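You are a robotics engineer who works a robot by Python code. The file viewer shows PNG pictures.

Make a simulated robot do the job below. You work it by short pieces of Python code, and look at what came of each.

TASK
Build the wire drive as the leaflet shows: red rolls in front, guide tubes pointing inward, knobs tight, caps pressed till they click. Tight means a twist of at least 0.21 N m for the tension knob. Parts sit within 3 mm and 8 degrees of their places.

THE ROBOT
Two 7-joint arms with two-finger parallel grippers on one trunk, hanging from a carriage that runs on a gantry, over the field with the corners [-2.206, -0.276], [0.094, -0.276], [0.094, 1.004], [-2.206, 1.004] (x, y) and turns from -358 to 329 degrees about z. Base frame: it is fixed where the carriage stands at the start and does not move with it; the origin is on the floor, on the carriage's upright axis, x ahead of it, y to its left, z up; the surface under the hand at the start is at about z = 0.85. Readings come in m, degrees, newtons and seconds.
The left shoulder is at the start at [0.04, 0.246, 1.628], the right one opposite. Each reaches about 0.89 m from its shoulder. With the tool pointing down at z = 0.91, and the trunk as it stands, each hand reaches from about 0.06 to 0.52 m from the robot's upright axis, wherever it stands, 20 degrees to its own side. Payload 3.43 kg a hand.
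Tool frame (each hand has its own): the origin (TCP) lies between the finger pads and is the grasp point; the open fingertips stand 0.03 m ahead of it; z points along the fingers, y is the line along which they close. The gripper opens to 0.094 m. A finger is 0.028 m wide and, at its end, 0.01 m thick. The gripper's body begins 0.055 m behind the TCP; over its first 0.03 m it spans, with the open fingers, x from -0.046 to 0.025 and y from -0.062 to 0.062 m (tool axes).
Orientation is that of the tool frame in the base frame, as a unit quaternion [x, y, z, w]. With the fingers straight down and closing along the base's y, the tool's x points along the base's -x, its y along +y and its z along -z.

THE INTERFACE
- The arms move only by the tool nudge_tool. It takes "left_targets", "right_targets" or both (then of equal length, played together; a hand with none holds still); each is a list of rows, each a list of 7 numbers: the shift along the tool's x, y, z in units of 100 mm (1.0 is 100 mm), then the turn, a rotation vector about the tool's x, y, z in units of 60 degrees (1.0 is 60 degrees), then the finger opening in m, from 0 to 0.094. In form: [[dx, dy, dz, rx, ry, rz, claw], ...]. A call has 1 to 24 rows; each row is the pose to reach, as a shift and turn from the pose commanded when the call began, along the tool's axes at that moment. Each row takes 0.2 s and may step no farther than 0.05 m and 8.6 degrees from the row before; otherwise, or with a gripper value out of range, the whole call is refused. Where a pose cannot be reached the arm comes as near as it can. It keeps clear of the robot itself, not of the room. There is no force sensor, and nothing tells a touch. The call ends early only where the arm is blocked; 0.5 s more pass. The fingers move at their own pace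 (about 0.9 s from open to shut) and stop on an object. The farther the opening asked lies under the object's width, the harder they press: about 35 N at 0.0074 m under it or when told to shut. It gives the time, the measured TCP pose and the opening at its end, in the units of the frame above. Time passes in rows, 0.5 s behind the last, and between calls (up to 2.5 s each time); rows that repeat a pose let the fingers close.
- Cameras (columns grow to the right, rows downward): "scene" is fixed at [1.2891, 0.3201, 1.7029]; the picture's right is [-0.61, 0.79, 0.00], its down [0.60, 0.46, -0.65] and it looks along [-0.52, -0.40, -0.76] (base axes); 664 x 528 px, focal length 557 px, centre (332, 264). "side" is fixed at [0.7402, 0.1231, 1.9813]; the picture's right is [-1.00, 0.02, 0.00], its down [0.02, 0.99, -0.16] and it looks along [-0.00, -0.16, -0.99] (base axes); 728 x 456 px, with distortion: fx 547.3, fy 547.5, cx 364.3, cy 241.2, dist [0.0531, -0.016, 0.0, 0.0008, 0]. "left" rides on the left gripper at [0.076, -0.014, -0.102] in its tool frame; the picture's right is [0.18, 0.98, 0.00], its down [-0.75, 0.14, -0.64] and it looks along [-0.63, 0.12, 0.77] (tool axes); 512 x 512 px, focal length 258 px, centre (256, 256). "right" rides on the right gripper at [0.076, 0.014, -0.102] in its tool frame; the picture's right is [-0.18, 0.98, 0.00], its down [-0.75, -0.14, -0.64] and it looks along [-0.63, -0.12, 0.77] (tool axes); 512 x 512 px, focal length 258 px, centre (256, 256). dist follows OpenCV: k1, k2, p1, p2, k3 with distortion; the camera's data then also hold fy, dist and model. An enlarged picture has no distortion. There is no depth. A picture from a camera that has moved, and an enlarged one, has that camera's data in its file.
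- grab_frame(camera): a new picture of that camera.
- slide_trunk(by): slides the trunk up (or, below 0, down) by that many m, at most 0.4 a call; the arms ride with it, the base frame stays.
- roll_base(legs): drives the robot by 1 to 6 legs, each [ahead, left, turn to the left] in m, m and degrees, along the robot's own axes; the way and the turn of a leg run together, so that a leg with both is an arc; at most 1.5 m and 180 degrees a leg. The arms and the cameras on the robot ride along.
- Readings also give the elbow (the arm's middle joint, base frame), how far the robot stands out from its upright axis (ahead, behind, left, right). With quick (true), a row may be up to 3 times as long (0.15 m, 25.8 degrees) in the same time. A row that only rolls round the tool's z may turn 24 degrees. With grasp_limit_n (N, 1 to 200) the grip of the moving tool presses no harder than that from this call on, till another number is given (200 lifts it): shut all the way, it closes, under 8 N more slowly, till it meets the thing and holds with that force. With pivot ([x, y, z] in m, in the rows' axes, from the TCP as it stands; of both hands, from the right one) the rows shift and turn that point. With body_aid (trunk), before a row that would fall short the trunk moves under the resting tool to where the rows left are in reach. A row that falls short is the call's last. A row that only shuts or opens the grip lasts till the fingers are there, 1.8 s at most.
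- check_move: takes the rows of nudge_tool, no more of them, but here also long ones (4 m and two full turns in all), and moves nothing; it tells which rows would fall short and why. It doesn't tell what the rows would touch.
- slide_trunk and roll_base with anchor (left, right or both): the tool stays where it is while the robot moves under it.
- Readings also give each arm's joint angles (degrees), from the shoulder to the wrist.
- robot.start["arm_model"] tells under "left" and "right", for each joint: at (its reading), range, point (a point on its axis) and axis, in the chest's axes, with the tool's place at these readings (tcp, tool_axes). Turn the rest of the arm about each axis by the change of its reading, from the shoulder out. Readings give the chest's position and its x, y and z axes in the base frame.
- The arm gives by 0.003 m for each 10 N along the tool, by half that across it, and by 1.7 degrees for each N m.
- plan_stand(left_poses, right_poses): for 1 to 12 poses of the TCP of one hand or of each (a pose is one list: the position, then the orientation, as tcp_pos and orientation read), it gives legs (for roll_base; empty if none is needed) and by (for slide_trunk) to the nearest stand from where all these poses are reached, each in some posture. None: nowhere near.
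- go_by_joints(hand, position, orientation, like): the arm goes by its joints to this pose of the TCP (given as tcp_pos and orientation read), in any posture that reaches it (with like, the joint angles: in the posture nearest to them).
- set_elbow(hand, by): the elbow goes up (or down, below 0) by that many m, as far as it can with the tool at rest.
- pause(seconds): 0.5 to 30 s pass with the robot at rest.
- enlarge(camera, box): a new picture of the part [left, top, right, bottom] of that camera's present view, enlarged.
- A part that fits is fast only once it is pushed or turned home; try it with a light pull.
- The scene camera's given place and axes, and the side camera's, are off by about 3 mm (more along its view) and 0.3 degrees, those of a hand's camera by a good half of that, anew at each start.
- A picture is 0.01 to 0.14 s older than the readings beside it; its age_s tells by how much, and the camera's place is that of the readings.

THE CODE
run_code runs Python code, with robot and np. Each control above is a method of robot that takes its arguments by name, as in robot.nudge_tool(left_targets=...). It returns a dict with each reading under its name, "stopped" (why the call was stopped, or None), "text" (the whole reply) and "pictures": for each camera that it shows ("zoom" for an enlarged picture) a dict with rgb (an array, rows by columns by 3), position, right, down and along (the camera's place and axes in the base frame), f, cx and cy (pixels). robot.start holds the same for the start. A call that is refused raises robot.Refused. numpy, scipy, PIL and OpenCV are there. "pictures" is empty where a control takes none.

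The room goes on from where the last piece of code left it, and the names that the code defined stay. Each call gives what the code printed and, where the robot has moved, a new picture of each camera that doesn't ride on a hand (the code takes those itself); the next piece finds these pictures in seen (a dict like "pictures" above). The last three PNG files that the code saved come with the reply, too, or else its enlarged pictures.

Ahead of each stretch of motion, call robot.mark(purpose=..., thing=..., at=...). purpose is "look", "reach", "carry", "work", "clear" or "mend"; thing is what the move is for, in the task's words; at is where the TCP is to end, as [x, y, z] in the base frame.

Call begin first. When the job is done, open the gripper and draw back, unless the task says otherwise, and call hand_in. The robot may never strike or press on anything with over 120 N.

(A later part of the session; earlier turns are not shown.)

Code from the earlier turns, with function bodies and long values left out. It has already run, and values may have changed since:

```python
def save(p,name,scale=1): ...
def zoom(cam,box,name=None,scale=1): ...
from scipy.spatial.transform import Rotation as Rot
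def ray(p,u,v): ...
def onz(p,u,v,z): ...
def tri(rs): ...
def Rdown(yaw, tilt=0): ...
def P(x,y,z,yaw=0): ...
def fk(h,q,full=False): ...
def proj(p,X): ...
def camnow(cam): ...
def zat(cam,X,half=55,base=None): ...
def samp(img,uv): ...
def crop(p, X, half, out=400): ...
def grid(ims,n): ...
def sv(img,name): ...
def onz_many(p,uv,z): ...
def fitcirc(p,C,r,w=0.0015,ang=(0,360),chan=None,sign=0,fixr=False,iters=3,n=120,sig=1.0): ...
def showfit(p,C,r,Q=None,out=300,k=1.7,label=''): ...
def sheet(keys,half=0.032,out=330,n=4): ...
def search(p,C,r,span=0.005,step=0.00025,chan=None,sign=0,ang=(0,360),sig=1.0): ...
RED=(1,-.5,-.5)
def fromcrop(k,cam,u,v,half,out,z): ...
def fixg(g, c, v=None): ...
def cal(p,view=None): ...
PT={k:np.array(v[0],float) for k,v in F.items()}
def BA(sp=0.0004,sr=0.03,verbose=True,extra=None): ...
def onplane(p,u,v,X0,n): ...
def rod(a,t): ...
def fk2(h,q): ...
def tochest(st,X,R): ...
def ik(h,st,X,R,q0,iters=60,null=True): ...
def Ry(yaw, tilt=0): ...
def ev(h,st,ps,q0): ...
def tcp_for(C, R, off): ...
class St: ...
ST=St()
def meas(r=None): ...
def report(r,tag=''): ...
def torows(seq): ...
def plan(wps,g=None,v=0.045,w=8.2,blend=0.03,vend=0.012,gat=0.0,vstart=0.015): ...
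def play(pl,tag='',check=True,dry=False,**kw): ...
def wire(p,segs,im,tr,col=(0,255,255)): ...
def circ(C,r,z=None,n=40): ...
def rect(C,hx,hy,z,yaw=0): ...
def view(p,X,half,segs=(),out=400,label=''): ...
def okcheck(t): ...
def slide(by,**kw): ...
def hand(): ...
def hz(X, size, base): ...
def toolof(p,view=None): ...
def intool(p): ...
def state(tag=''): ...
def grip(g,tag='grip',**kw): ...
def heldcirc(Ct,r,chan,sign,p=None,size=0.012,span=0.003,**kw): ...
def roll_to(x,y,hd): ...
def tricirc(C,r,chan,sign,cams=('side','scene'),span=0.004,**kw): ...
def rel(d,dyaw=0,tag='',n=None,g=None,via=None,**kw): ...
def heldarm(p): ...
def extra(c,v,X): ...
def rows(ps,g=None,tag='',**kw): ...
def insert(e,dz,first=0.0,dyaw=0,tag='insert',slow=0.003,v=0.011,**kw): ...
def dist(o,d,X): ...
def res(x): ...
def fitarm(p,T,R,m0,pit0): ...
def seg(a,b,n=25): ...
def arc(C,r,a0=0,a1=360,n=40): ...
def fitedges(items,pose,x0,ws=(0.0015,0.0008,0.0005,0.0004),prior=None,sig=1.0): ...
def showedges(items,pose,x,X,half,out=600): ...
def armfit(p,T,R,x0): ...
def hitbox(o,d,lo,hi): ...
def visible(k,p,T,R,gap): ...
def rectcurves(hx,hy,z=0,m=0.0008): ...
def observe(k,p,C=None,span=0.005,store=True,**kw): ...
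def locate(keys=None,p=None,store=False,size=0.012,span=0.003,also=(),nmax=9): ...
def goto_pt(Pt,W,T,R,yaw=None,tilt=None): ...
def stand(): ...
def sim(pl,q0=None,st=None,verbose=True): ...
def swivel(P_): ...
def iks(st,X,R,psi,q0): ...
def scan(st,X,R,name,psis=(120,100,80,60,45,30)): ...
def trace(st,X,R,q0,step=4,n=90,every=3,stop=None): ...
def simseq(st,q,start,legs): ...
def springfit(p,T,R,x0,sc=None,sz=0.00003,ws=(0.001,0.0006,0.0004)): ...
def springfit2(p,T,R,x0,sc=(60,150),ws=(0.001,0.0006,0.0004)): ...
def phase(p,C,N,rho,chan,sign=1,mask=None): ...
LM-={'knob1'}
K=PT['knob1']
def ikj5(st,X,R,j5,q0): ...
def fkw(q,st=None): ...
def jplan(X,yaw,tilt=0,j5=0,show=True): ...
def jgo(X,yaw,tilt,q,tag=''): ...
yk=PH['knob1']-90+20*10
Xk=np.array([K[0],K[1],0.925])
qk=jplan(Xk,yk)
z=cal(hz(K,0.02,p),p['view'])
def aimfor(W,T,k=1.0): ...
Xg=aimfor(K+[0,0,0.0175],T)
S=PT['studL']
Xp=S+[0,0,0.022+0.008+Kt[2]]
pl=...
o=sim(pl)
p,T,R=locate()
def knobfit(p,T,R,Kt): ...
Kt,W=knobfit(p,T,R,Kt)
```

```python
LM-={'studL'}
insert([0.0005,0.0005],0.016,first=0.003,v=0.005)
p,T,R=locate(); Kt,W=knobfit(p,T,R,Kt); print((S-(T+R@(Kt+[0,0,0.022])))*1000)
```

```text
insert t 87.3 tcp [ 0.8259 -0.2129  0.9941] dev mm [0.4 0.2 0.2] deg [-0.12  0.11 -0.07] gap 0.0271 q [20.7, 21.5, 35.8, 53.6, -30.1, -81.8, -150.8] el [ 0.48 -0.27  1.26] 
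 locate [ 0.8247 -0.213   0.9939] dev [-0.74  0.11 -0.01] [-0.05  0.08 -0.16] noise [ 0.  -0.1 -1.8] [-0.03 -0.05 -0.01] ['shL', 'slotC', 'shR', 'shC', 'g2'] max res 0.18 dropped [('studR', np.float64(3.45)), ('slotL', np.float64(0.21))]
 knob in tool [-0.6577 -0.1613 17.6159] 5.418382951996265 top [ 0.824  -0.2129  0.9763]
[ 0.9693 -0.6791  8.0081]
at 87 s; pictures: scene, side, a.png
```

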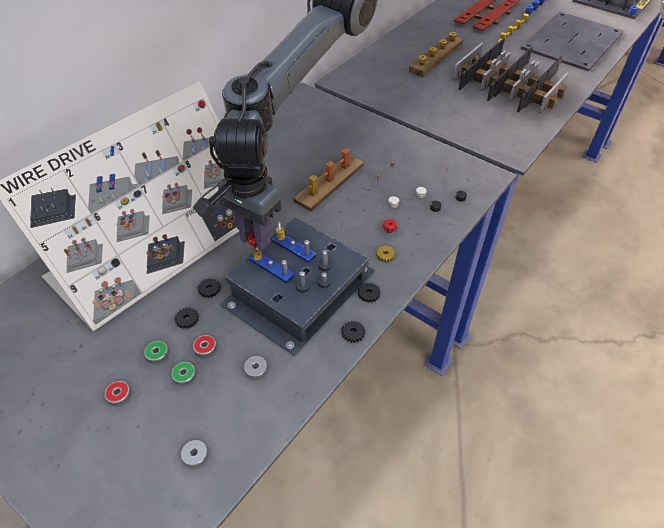

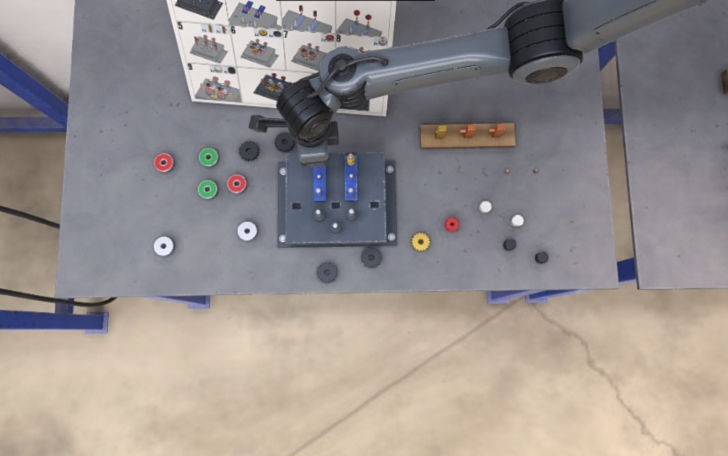

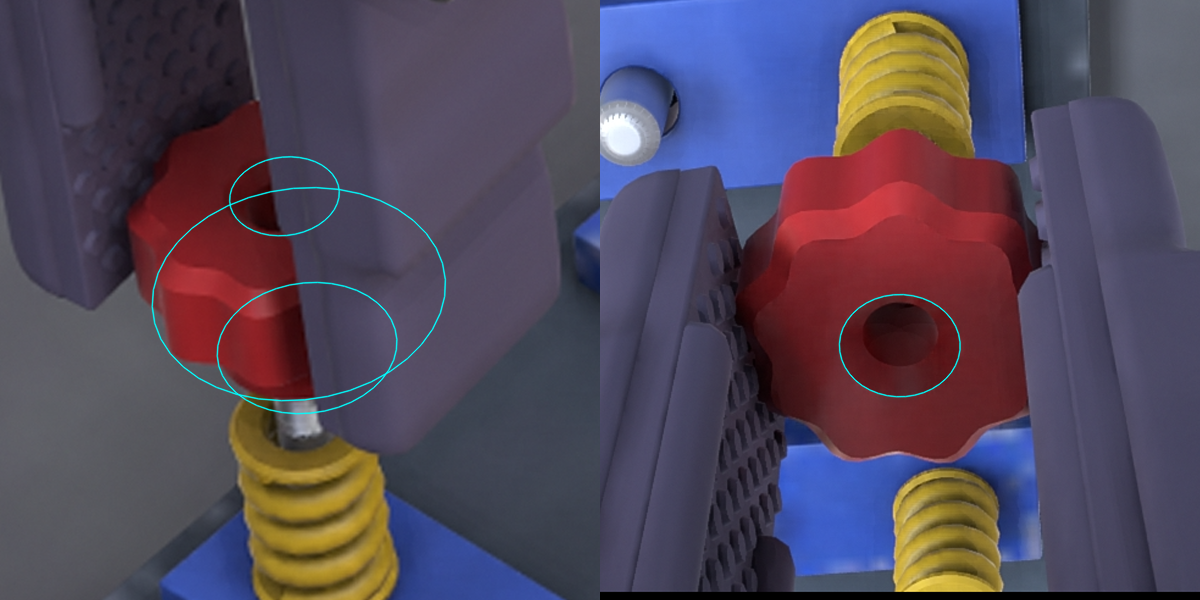

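```python
rows([(0.0008,-0.0006,-0.001),(0.0009,-0.0006,-0.003),(0.0009,-0.0006,-0.0055),(0.0009,-0.0006,-0.008)],tag='down')
p,T,R=locate(); Kt,W=knobfit(p,T,R,Kt); print((S-(T+R@(Kt+[0,0,0.022])))*1000)
```

```text
down t 88.3 tcp [ 0.8252 -0.2142  0.9869] dev mm [-1.2 -0.5  1. ] deg [-0.01  0.23 -0.07] gap 0.0272 q [21.0, 22.0, 35.0, 51.8, -29.7, -80.3, -151.0] el [ 0.49 -0.27  1.26] 
 locate [ 0.825  -0.2134  0.9871] dev [-1.41  0.28  1.22] [ 0.02  0.06 -0.14] noise [-1.4 -0.5 -0.4] [-0.02  0.02 -0.09] ['shL', 'slotC', 'slotL', 'shR', 'shC', 'g2'] max res 0.16 dropped []
 knob in tool [-0.6067 -0.1333 17.6159] 5.417287717679088 top [ 0.8243 -0.2133  0.9695]
[ 0.6712 -0.2715 14.7825]
at 88 s; pictures: scene, side, a.png
```

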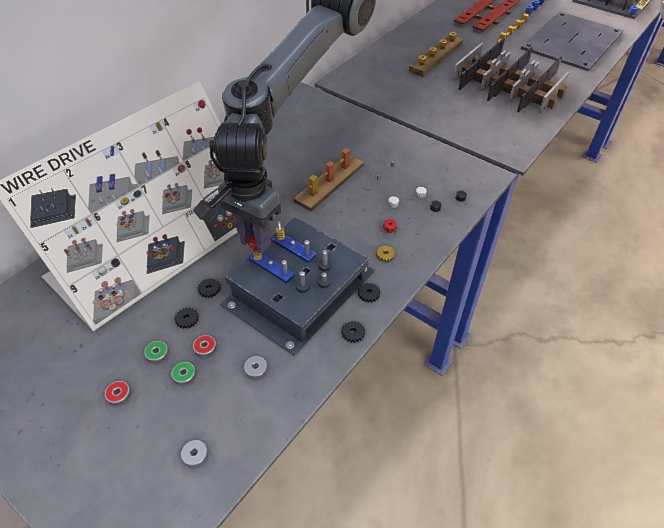

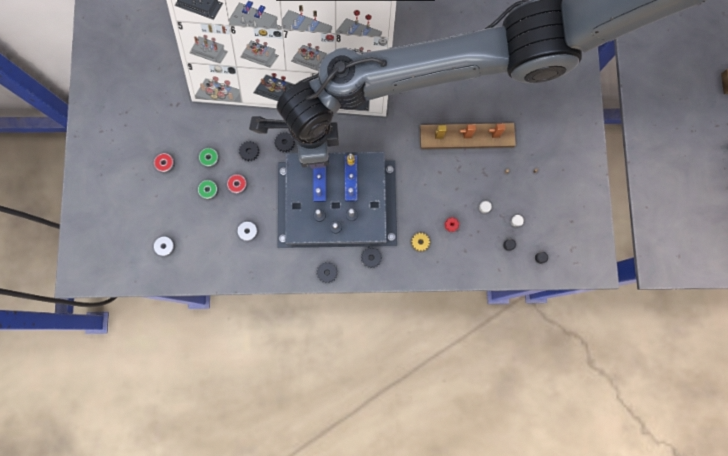

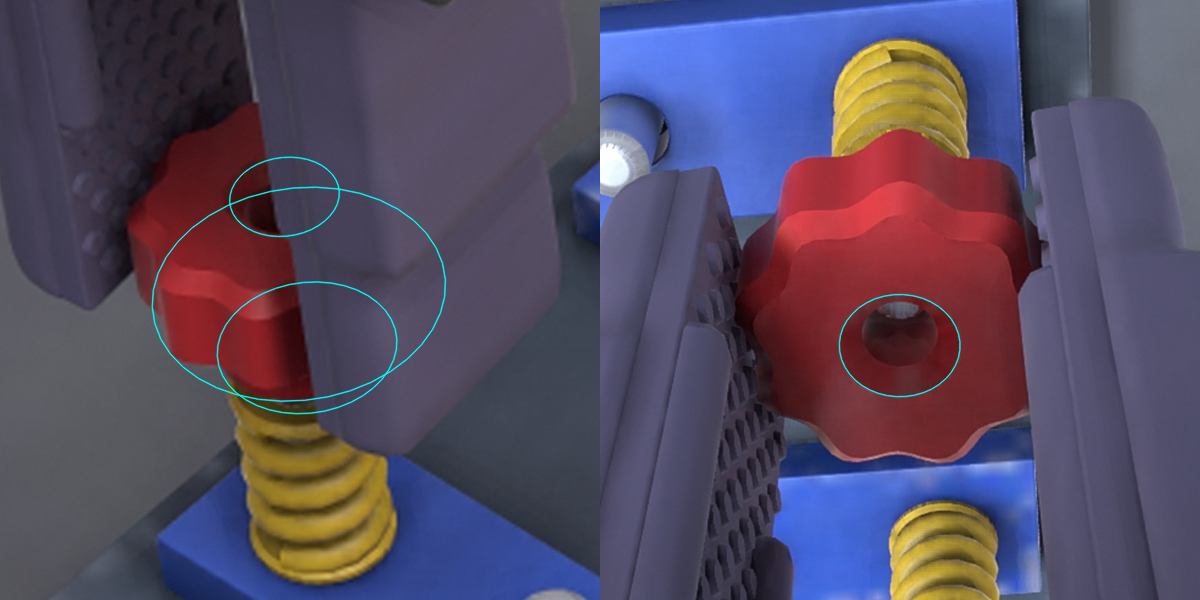

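```python
robot.mark(purpose='work',thing='first tension knob',at=[S[0],S[1],0.984])
def turn(deg,Pt,step=15,tag='turn',dry=False,**kw):
    """clockwise from above by deg about the tool point Pt"""
    n=int(np.ceil(abs(deg)/step)); 
    a=[deg*(i+1)/n for i in range(n)]
    rws=[[0,0,0,0,0,v/60,float(ST.g)] for v in a]; pv=[float(Pt[0]),float(Pt[1]),0.0]
    if dry: print(robot.check_move(right_targets=rws)['text']); return
    r=robot.nudge_tool(right_targets=rws,pivot=pv,**kw)
    W=ST.X+ST.R@pv; ST.yaw-=deg; ST.R=Ry(ST.yaw,ST.tilt); ST.X=W-ST.R@pv; report(r,tag)
    if r['stopped']: print(r['text'])
    return r
rows([(0.0005,-0.0002,-0.001,-4),(0.0006,-0.0003,-0.002,-12)],tag='press')
r=turn(108,Kt)
p,T,R=locate(); Kt,W=knobfit(p,T,R,Kt); print((S-(T+R@(Kt+[0,0,0.022])))*1000)
def lobes(p,Kt):
    T,R=toolof(p); g=intool(hz(T+R@Kt,0.02,p)); m=lambda a:((a>130)&(a<230))*np.hanning(360)[np.clip(((a-130)*3.6).astype(int),0,359)]
    return phase(g,Kt+[0,0,0.001],9,[0.0132,0.0136,0.014],RED,mask=m)
print(lobes(p,Kt))
```

```text
press t 89.1 tcp [ 0.8252 -0.2142  0.9868] dev mm [-1.8 -0.2  2.9] deg [0.13 0.22 0.35] gap 0.0271 q [20.9, 20.9, 35.6, 52.8, -24.8, -81.2, -144.2] el [ 0.48 -0.27  1.26] 
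turn t 91.0 tcp [ 0.825  -0.2144  0.9864] dev mm [-1.  -0.1  2.5] deg [0.07 0.32 0.09] gap 0.0271 q [26.4, 14.7, 36.2, 51.8, 28.2, -80.6, -86.4] el [ 0.48 -0.22  1.26] 
 locate [ 0.8251 -0.2138  0.9867] dev [-0.93  0.44  2.78] [0.04 0.34 0.15] noise [-1.  -0.6  0.7] [0.03 0.06 0.15] ['studR', 'pinR', 'slotC', 'slotR', 'g2', 'g1', 'red2', 'grn1', 'grn2'] max res 0.16 dropped []
 knob in tool [-0.6994 -0.0794 17.6159] 5.422227020760799 top [ 0.8253 -0.2132  0.9691]
[-0.2382 -0.3804 15.2183]
(np.float64(10.466398636822653), np.float64(3.7667680356349025))
at 91 s; pictures: scene, side, a.png
```

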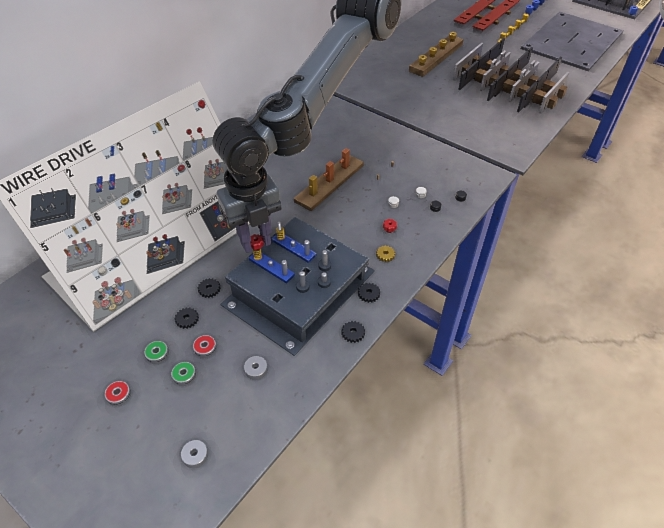

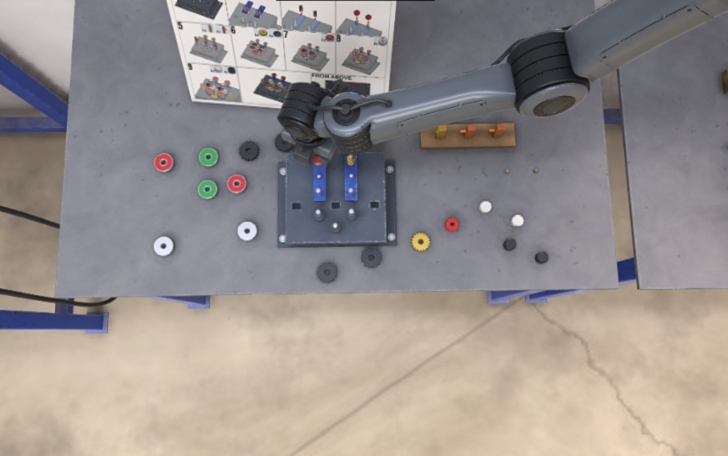

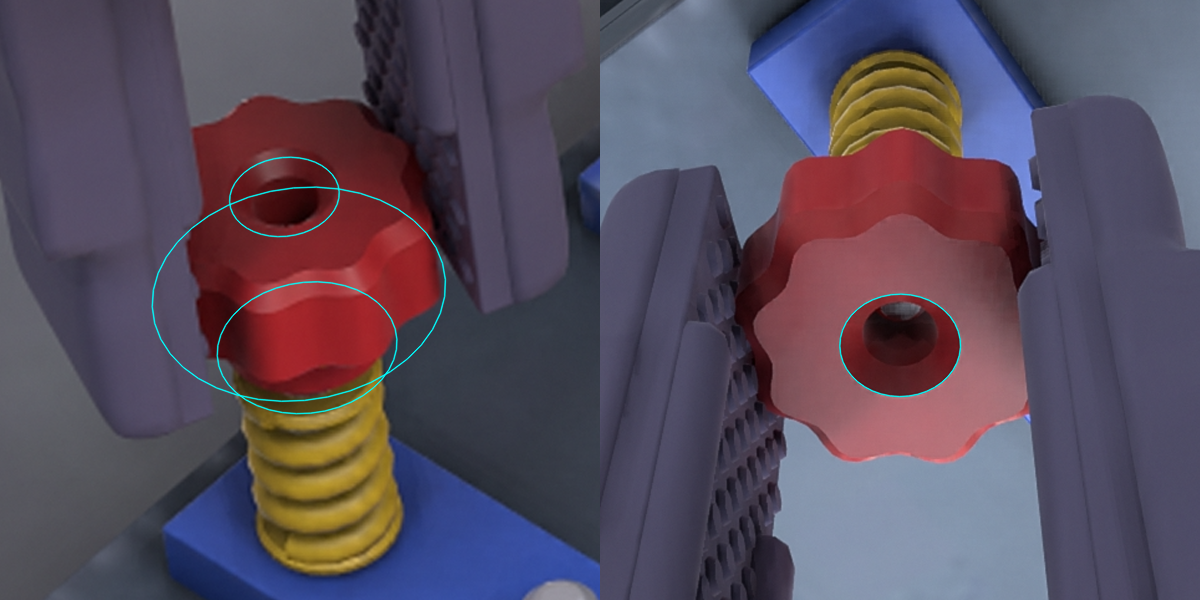

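```python
o=sim([(np.r_[ST.X,ST.yaw-a,0],0) for a in range(20,301,20)])
turn(270,Kt,step=18,dry=True)
r=turn(270,Kt,step=18)
p,T,R=locate(); Kt,W=knobfit(p,T,R,Kt); print((S-(T+R@(Kt+[0,0,0.022])))*1000); print(lobes(p,Kt))
```

```text
[ 0.826 -0.214  0.984 45.     0.   ] [ 29.  14.  38.  49.  37. -78. -76.] 0.0 [ 0.49 -0.21  1.27] 
[ 0.826 -0.214  0.984 25.     0.   ] [ 32.  14.  40.  46.  45. -75. -65.] 0.0 [ 0.5  -0.2   1.28] 
[ 0.826 -0.214  0.984  5.     0.   ] [ 35.  13.  44.  43.  52. -70. -53.] 0.0 [ 0.51 -0.19  1.29] 
[  0.826  -0.214   0.984 -15.      0.   ] [ 39.  13.  48.  40.  57. -65. -41.] 0.0 [ 0.52 -0.18  1.3 ] 
[  0.826  -0.214   0.984 -35.      0.   ] [ 42.  13.  54.  37.  60. -60. -27.] 0.0 [ 0.53 -0.18  1.31] 
[  0.826  -0.214   0.984 -55.      0.   ] [ 45.  14.  60.  35.  63. -54. -12.] 0.0 [ 0.54 -0.17  1.32] 
[  0.826  -0.214   0.984 -75.      0.   ] [ 47.  14.  65.  34.  64. -48.   4.] 0.0 [ 0.54 -0.17  1.33] 
[  0.826  -0.214   0.984 -95.      0.   ] [ 49.  14.  71.  33.  65. -43.  20.] 0.0 [ 0.55 -0.17  1.34] 
[   0.826   -0.214    0.984 -115.       0.   ] [ 51.  15.  76.  32.  66. -38.  36.] 0.0 [ 0.55 -0.17  1.35] 
[   0.826   -0.214    0.984 -135.       0.   ] [ 53.  15.  81.  32.  66. -33.  53.] 0.0 [ 0.56 -0.17  1.35] 
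[   0.826   -0.214    0.984 -155.       0.   ] [ 55.  16.  87.  32.  66. -28.  69.] 0.0 [ 0.56 -0.17  1.36] 
[   0.826   -0.214    0.984 -175.       0.   ] [ 57.  16.  92.  32.  66. -23.  86.] 0.0 [ 0.57 -0.17  1.37] 
[   0.826   -0.214    0.984 -195.       0.   ] [ 58.  17.  97.  33.  65. -18. 102.] 0.0 [ 0.57 -0.17  1.37] 
[   0.826   -0.214    0.984 -215.       0.   ] [ 60.  17. 103.  34.  64. -13. 118.] 0.0 [ 0.57 -0.17  1.38] 
[   0.826   -0.214    0.984 -235.       0.   ] [ 62.  18. 108.  35.  63.  -8. 135.] 0.0 [ 0.58 -0.17  1.38] 
every row is in reach
turn t 94.4 tcp [ 0.8265 -0.214   0.9853] dev mm [-0.5  0.   1.4] deg [ 0.19  0.31 -0.07] gap 0.0271 q [59.0, 18.2, 99.6, 31.4, 65.2, -15.7, 111.2] el [ 0.57 -0.18  1.37] 
 locate [ 0.8255 -0.2138  0.9858] dev [-1.45  0.26  1.86] [0.17 0.42 0.16] noise [-0.6 -0.6 -0.7] [ 0.   -0.03  0.14] ['pinR', 'shL', 'slotL'] max res 0.13 dropped []
 knob in tool [-0.9349 -0.1304 17.6159] 5.418646218861644 top [ 0.8246 -0.2132  0.9682]
[ 0.524  -0.434  16.1358]
(np.float64(11.297983059640192), np.float64(3.8663460693703393))
at 94 s; pictures: scene, side, a.png
```

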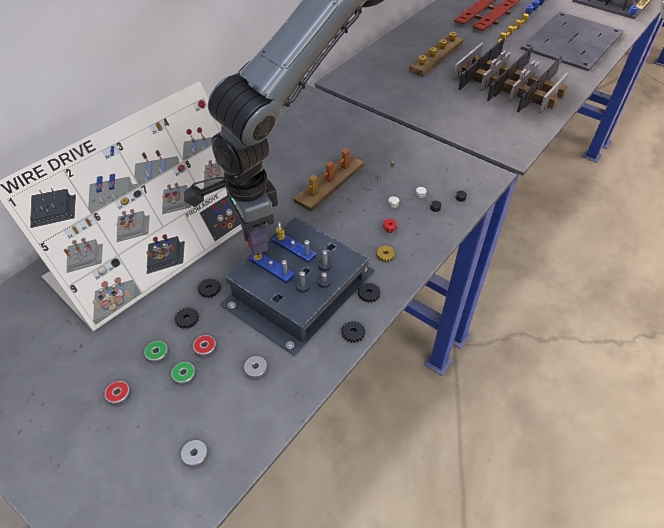

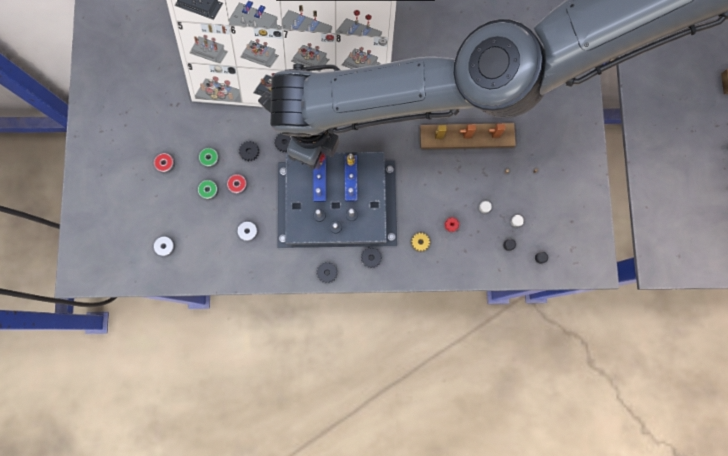

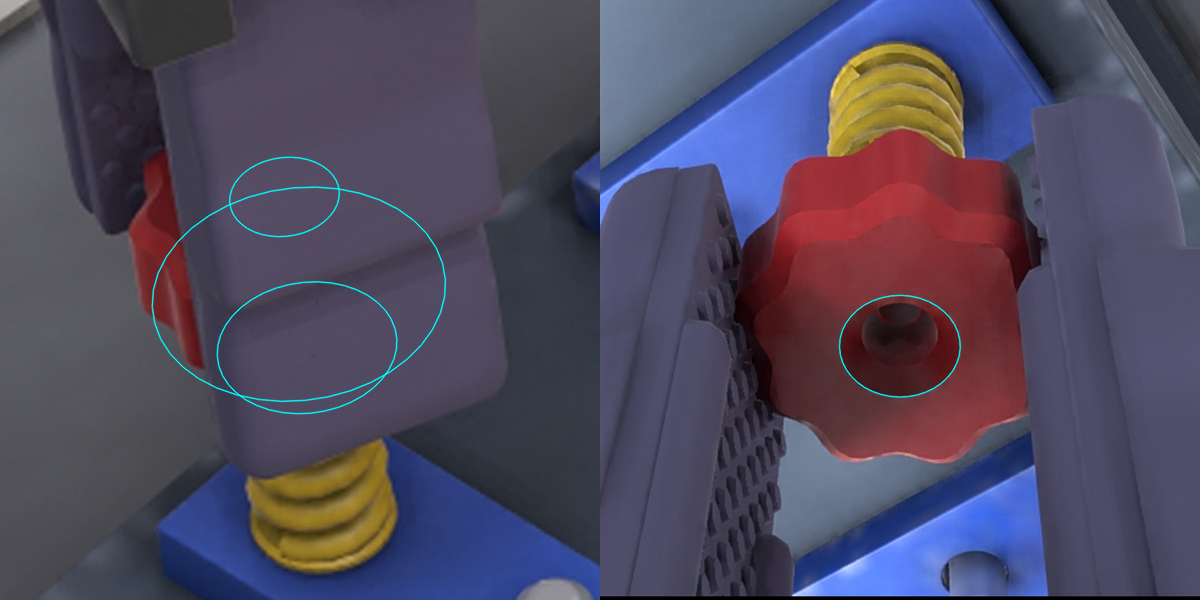

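```python
r=turn(60,Kt,step=20)
p,T,R=locate(); print(lobes(p,Kt))
grip(0.037)
zs=cal(zat('scene',W-[0,0,0.012],half=26))
o=sim([(np.r_[ST.X,ST.yaw+a,0],0) for a in range(20,461,20)],verbose=False); print([x[0].round(0) for x in o[-4:]],any(x[4] for x in o))
r=turn(-440,Kt,step=22,tag='rewind')
p,T,R=locate(); Kt,W=knobfit(p,T,R,Kt); print(lobes(p,Kt))
```

```text
turn t 95.3 tcp [ 0.8262 -0.2141  0.9851] dev mm [0.1 0.4 1.2] deg [-0.01  0.32  0.27] gap 0.0271 q [64.6, 19.6, 117.3, 36.3, 60.5, -0.3, 158.2] el [ 0.58 -0.17  1.4 ] 
 locate [ 0.8252 -0.2139  0.9856] dev [-0.96  0.6   1.64] [-0.05  0.31  0.54] noise [ 0.2 -0.1 -0. ] [0.08 0.02 0.35] ['studR', 'pinR', 'slotR', 'g2', 'g1', 'red2', 'grey2', 'grn2'] max res 0.08 dropped [('pinL', np.float64(1.91))]
(np.float64(10.53057983534047), np.float64(4.919939621249836))
grip t 96.1 tcp [ 0.8274 -0.214   0.9845] dev mm [1.3 0.5 0.6] deg [0.16 0.01 0.11] gap 0.0371 q [64.4, 19.7, 117.5, 36.2, 60.2, -0.7, 158.1] el [ 0.58 -0.17  1.39] 
[array([  22.,   17.,   36.,   55.,   -2.,  -82., -128.]), array([  21.,   18.,   36.,   55.,  -12.,  -82., -138.]), array([  21.,   20.,   36.,   53.,  -21.,  -81., -149.]), array([  21.,   22.,   34.,   51.,  -31.,  -80., -160.])] False
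Traceback (most recent call last):
  File "code97", line 7, in <module>
    r=turn(-440,Kt,step=22,tag='rewind')
  File "code95", line 9, in turn
    r=robot.nudge_tool(right_targets=rws,pivot=pv,**kw)
Refused: -6.966666666666667 is not a number from -6.66667 to 6.66667
at 96 s; pictures: scene, side, 780_zoom.png, 781_zoom.png, 783_zoom.png
```

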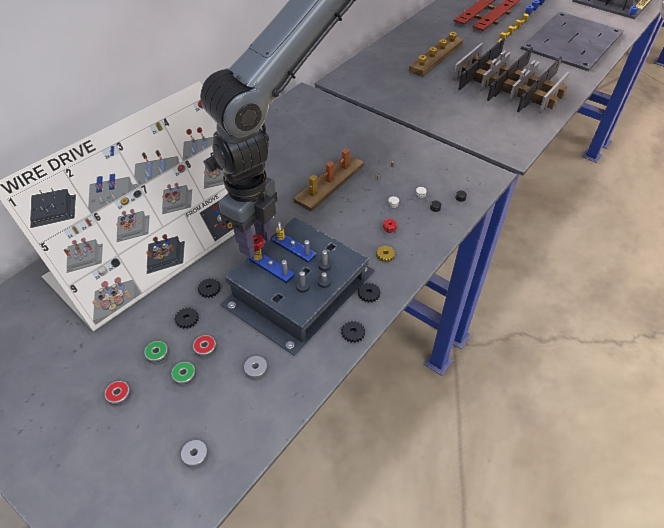

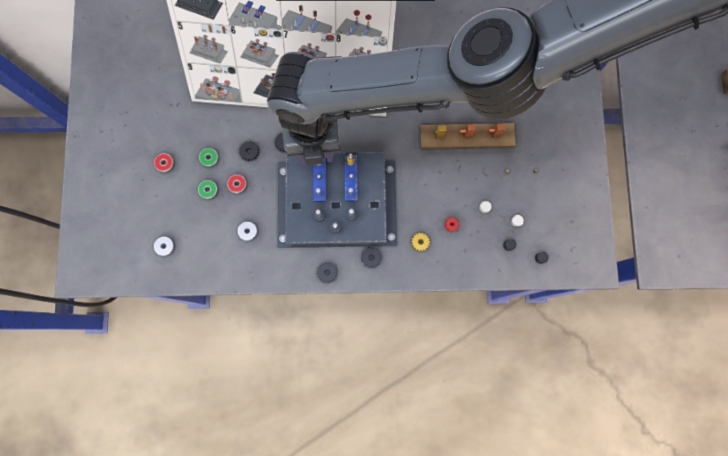

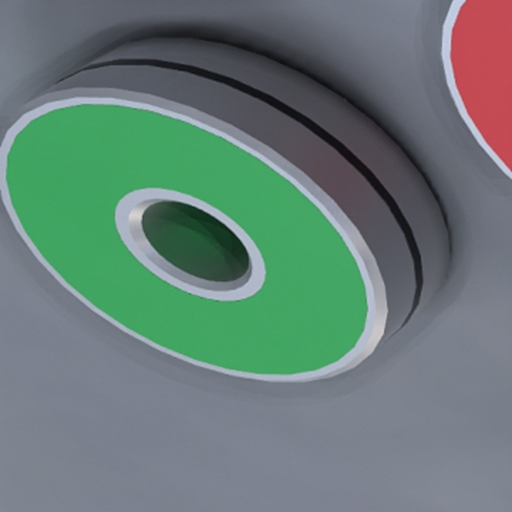

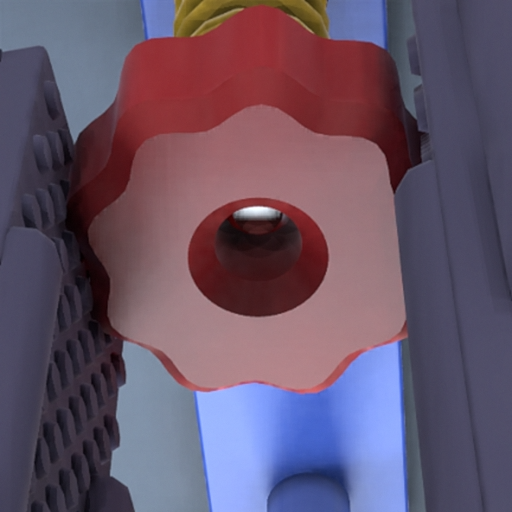

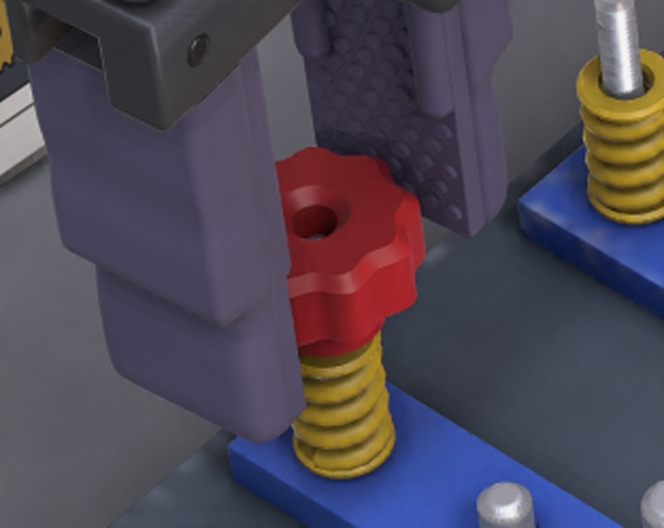

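```python
def knobtop(W,p=None):
    rs=[]
    cams=[cal(zat('scene',W,half=26))]+([cal(hz(W,0.012,p),p['view'])] if p is not None else [])
    for z in cams:
        c=search(z,np.array(W),0.0054,0.002); c,r2,e,Q=fitcirc(z,c,0.0054,w=0.0005,fixr=True); rs.append(ray(z,*proj(z,c)[0]))
    if p is None:
        o,d=rs[0]; t=(W[:2]-o[:2])@d[:2]/(d[:2]@d[:2]); return o+d*t
    return tri(rs)
p,T,R=locate(); W=T+R@Kt; print(knobtop(W,p), knobtop(np.r_[S[:2],W[2]]))
r=turn(-400,Kt,step=23,tag='rewind')
p,T,R=locate(); Kt,W=knobfit(p,T,R,Kt); print(lobes(p,Kt))
```

```text
locate [ 0.8264 -0.2143  0.9846] dev [0.29 0.23 0.66] [ 0.23 -0.01  0.13] noise [-1.1 -0.3 -0.4] [ 0.01  0.04 -0.02] ['studR', 'pinR', 'g2', 'g1', 'red2', 'grey2', 'grn2'] max res 0.04 dropped [('pinL', np.float64(2.94)), ('grey1', np.float64(0.58))]
(array([ 0.8253, -0.212 ,  0.9663]), [np.float64(0.00014017418155934743), np.float64(0.0001401741815594763)]) [ 0.825  -0.2136  0.969 ]
rewind t 100.3 tcp [ 0.8268 -0.2137  0.9844] dev mm [0.  0.6 0.5] deg [ 0.06 -0.15  0.18] gap 0.0371 q [21.4, 17.4, 36.0, 55.0, -3.7, -82.1, -126.1] el [ 0.48 -0.25  1.25] 
 locate [ 0.8257 -0.2138  0.9848] dev [-1.04  0.5   0.92] [-0.12 -0.16  0.13] noise [-2.2  0.1 -0.5] [-0.05  0.12 -0.04] ['slotL', 'grey2'] max res 0.05 dropped []
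 knob in tool [-2.2484  0.0822 17.6159] 5.478456655860834 top [ 0.8241 -0.2123  0.9672]
(np.float64(11.269276154076648), np.float64(3.6401003068668207))
at 100 s; pictures: scene, side, a.png
```

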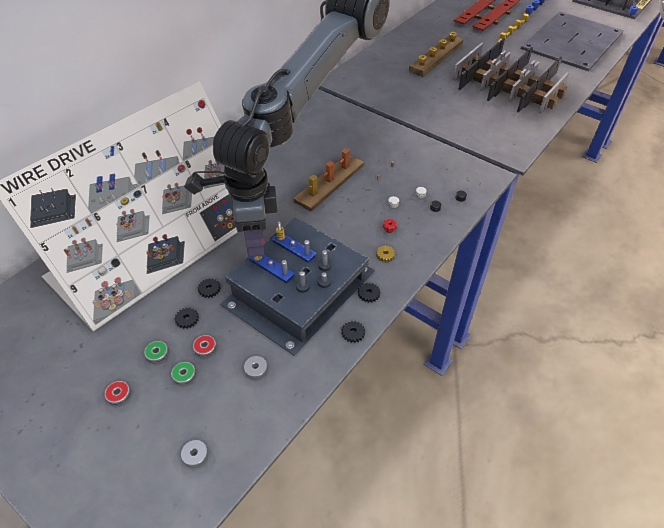

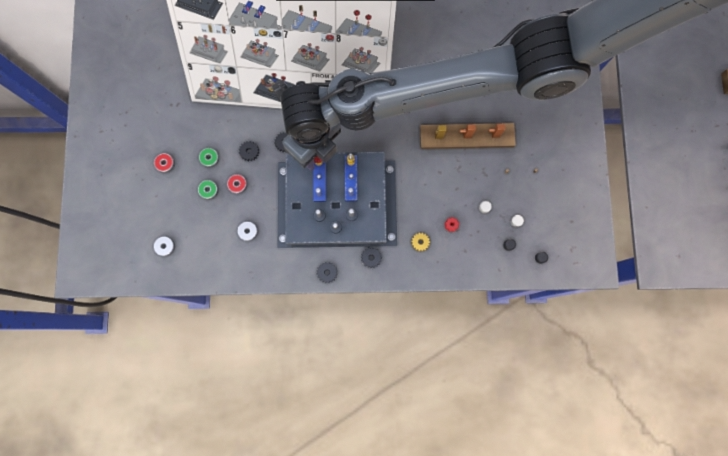

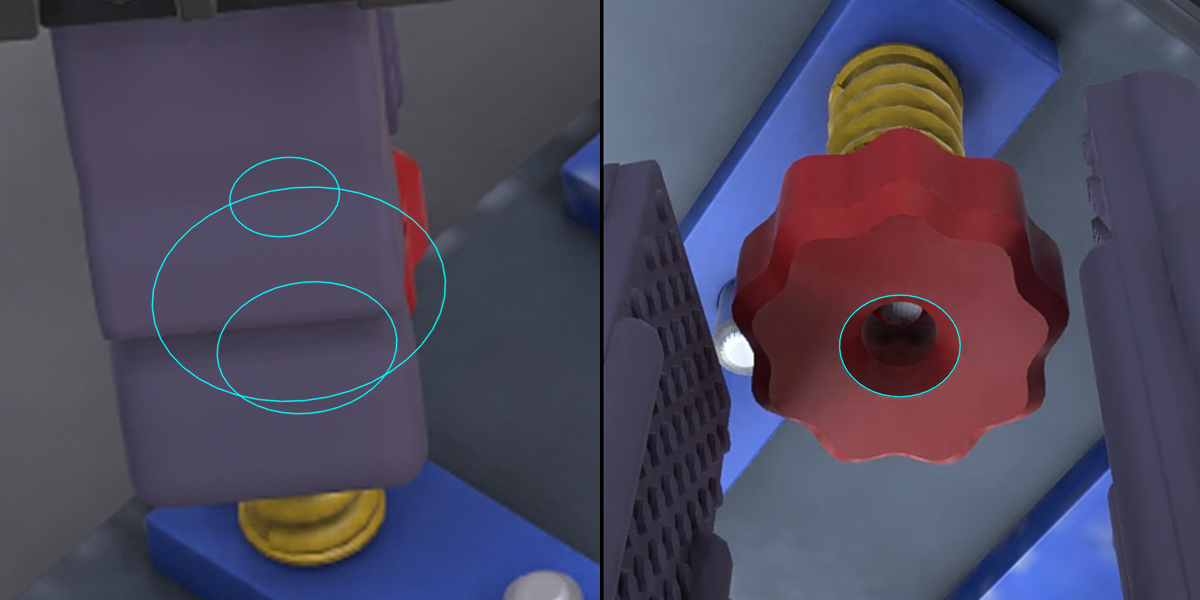

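```python
Kt=np.array([-0.0011,0,0.0158])
grip(0.022)
for i in range(2):
    r=turn(200,Kt,step=20)
    p,T,R=locate(); Kt,W=knobfit(p,T,R,Kt); l=lobes(p,Kt); print(l)
    if abs(l[0]-10.8)>3 or r['stopped']: break
```

```text
grip t 101.2 tcp [ 0.826  -0.2148  0.9836] dev mm [-0.8 -0.5 -0.3] deg [-0.13 -0.32 -0.03] gap 0.0275 q [21.4, 17.4, 36.0, 54.9, -3.5, -81.9, -125.9] el [ 0.48 -0.25  1.25] 
turn t 104.4 tcp [ 0.8253 -0.2135  0.984 ] dev mm [-0.2 -1.   0.1] deg [-0.1   0.06  0.07] gap 0.0271 q [45.9, 14.0, 61.7, 34.1, 62.8, -51.5, -3.2] el [ 0.54 -0.17  1.33] 
 locate [ 0.8245 -0.2123  0.9836] dev [-1.01  0.22 -0.35] [-0.2   0.05 -0.09] noise [-0.6  0.3 -0.4] [-0.03  0.01 -0.04] ['pinL', 'studR', 'pinR', 'slotL', 'g1', 'red2', 'grn1'] max res 0.12 dropped []
 knob in tool [-1.779  -0.1228 15.8   ] 5.414457455314346 top [ 0.8251 -0.214   0.9678]
(np.float64(14.820547432196918), np.float64(2.892221603338394))
at 104 s; pictures: scene, side, a.png
```

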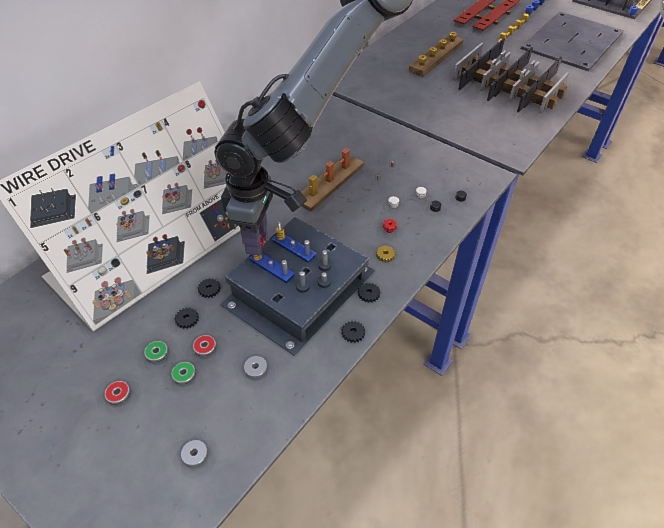

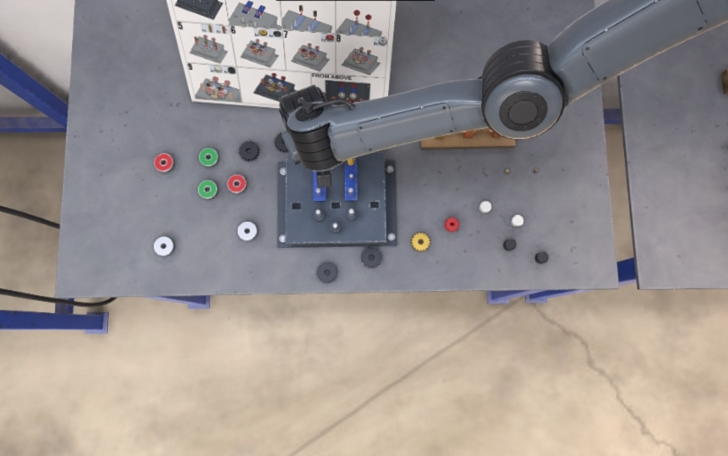

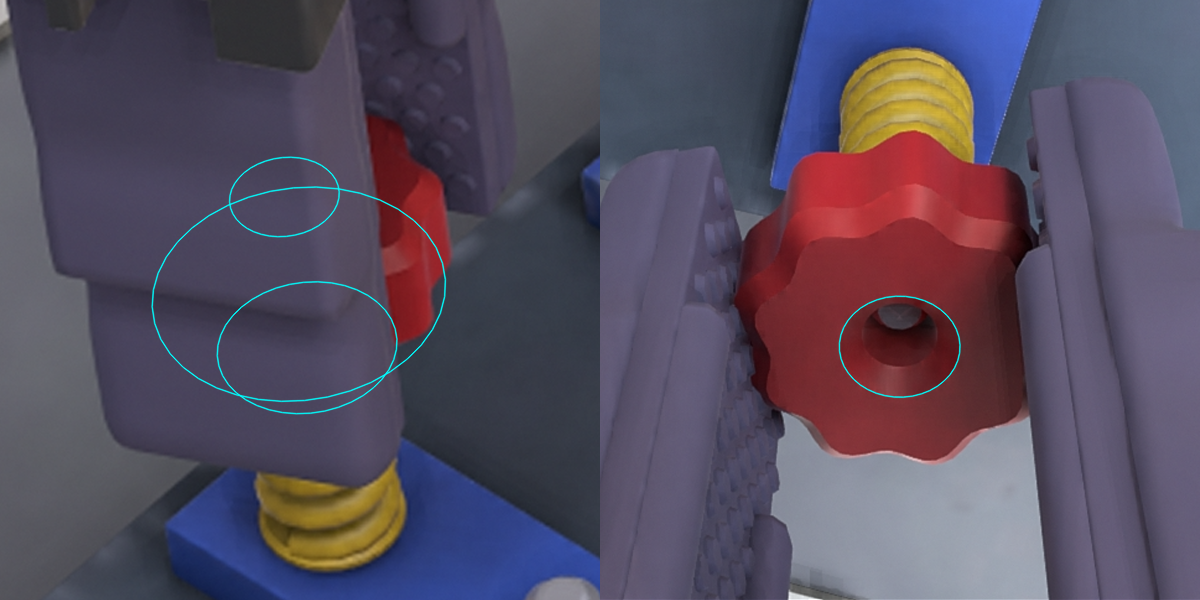

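```python
r=turn(200,Kt,step=20)
p,T,R=locate(); Kt,W=knobfit(p,T,R,Kt); l=lobes(p,Kt); print(l,knobtop(np.r_[S[:2],W[2]]))
```

```text
turn t 106.7 tcp [ 0.8252 -0.2143  0.9824] dev mm [-1.   1.7 -1.5] deg [ 0.16  0.01 -0.06] gap 0.0271 q [64.1, 19.8, 117.3, 36.0, 60.2, -1.0, 158.7] el [ 0.59 -0.17  1.39] 
 locate [ 0.8251 -0.215   0.9829] dev [-1.1   0.92 -0.98] [ 0.22  0.05 -0.06] noise [-0.1 -0.2  0.2] [-0.02  0.07  0.16] ['studR', 'pinR', 'g2', 'g1', 'red2', 'grey2', 'grn2'] max res 0.04 dropped [('pinL', np.float64(2.91)), ('grey1', np.float64(0.58))]
 knob in tool [-1.7529 -0.0997 15.8   ] 5.401426109065133 top [ 0.825  -0.2132  0.9671]
(np.float64(14.91093118855343), np.float64(4.433955105550473)) [ 0.825  -0.2136  0.9679]
at 107 s; pictures: scene, side, a.png
```

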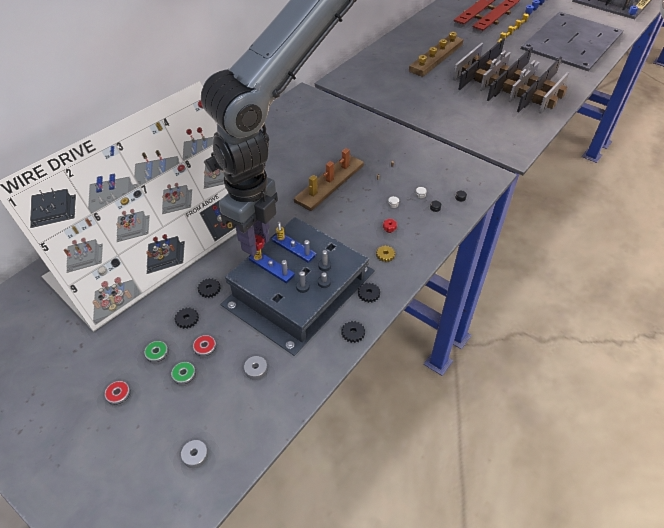

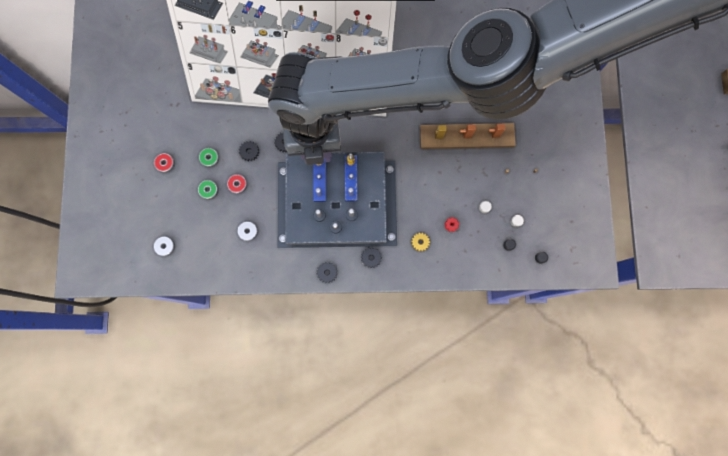

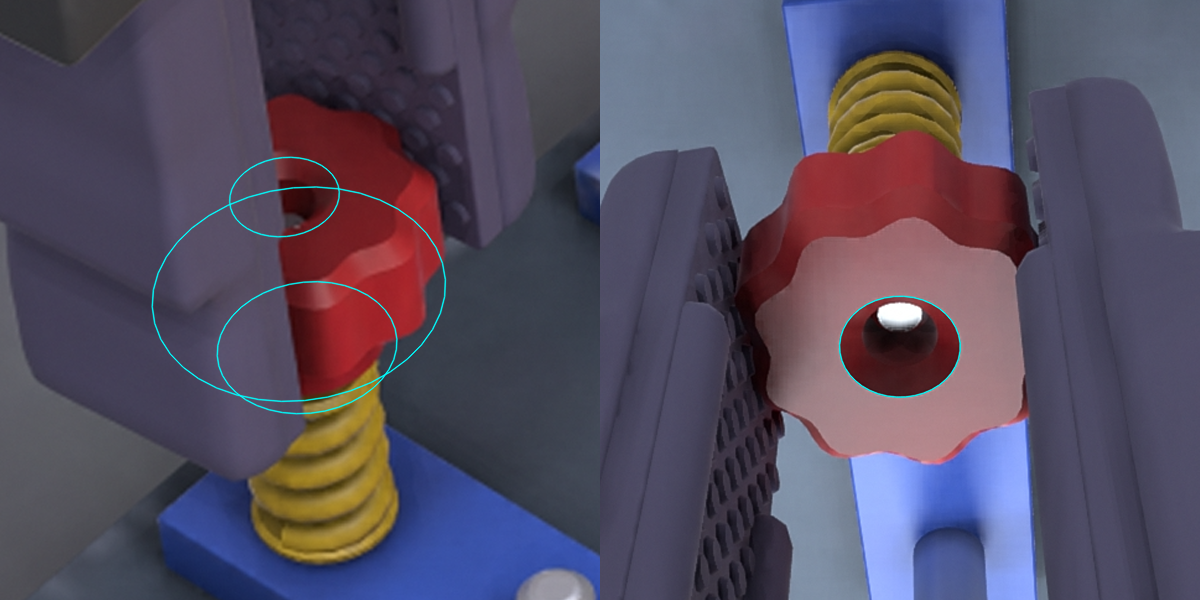

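```python
def regrip(Kt,ztop,back=400):
    grip(0.037)
    r=turn(-back,Kt,step=23,tag='rewind')
    grip(0.022)
    p,T,R=locate(); z=(R.T@(np.r_[S[:2],ztop]-T))[2]
    o=heldcirc([Kt[0],0,z],0.0054,None,0,p,span=0.002); l=lobes(p,o[0]); print(' regrip',o[0]*1000,l); return o[0],l[0]
Kt,l0=regrip(Kt,0.9679)
for i in range(2):
    r=turn(200,Kt,step=20)
    p,T,R=locate(); Kt,W=knobfit(p,T,R,Kt); l=lobes(p,Kt); print(l)
    lag=np.degrees(Rot.from_matrix(R@ST.R.T).as_rotvec())[2]
    if lag>0.7 or r['stopped']: break
print(knobtop(np.r_[S[:2],W[2]]))
```

```text
grip t 108.6 tcp [ 0.8262 -0.2167  0.9832] dev mm [ 0.  -0.7 -0.7] deg [ 0.16  0.01 -0.22] gap 0.0369 q [64.1, 19.7, 117.2, 36.3, 60.3, -1.1, 158.6] el [ 0.58 -0.17  1.39] 
rewind t 112.7 tcp [ 0.8274 -0.2158  0.9841] dev mm [ 0.1 -0.3  0.2] deg [-0.45 -0.19  0.08] gap 0.0369 q [21.4, 18.1, 35.9, 54.4, -6.4, -81.9, -123.5] el [ 0.48 -0.25  1.25] 
grip t 113.6 tcp [ 0.8277 -0.2155  0.984 ] dev mm [0.4 0.  0.1] deg [-0.19 -0.17  0.18] gap 0.0278 q [21.4, 18.1, 35.9, 54.3, -6.5, -81.9, -123.5] el [ 0.48 -0.25  1.25] 
 locate [ 0.8266 -0.2152  0.9851] dev [-0.67  0.28  1.22] [-0.22 -0.06  0.1 ] noise [-1.1 -0.1 -0.8] [-0.06  0.15 -0.05] ['slotL', 'grey2'] max res 0.05 dropped []
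 regrip [-2.7469 -0.0758 17.2313] (np.float64(16.046631779666125), np.float64(4.311662031320394))
turn t 116.1 tcp [ 0.8242 -0.2118  0.9836] dev mm [-0.1 -0.8 -0.3] deg [-0.04  0.16 -0.25] gap 0.0273 q [46.0, 14.0, 62.0, 33.8, 62.9, -51.3, -3.2] el [ 0.54 -0.17  1.33] 
 locate [ 0.8241 -0.2113  0.9841] dev [-0.23 -0.35  0.2 ] [-0.05  0.25 -0.16] noise [-1.5  0.5 -0.8] [-0.04  0.05  0.02] ['pinL', 'studR', 'pinR', 'slotL', 'g1', 'red2', 'grn1'] max res 0.14 dropped []
 knob in tool [-2.7214 -0.0975 17.2313] 5.407731418236818 top [ 0.8251 -0.2139  0.9669]
(np.float64(19.562570569827972), np.float64(2.7190020471244623))
turn t 118.4 tcp [ 0.8261 -0.2163  0.984 ] dev mm [ 0.6 -0.1  0.1] deg [-0.16 -0.01 -0.06] gap 0.0273 q [64.2, 19.7, 117.7, 36.3, 59.8, -0.5, 158.2] el [ 0.58 -0.17  1.4 ] 
 locate [ 0.8252 -0.2161  0.9835] dev [-0.33  0.17 -0.4 ] [-0.05 -0.01 -0.02] noise [-1.2 -0.3 -1.1] [ 0.06 -0.05  0.04] ['studR', 'pinR', 'g2', 'g1', 'red2', 'grey2', 'grn2'] max res 0.03 dropped [('pinL', np.float64(4.35)), ('grey1', np.float64(0.62))]
 knob in tool [-2.69   -0.0844 17.2313] 5.400821351850153 top [ 0.8251 -0.2134  0.9663]
(np.float64(19.499116686367184), np.float64(5.201268449549418))
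[ 0.825  -0.2136  0.9668]
at 118 s; pictures: scene, side, a.png
```

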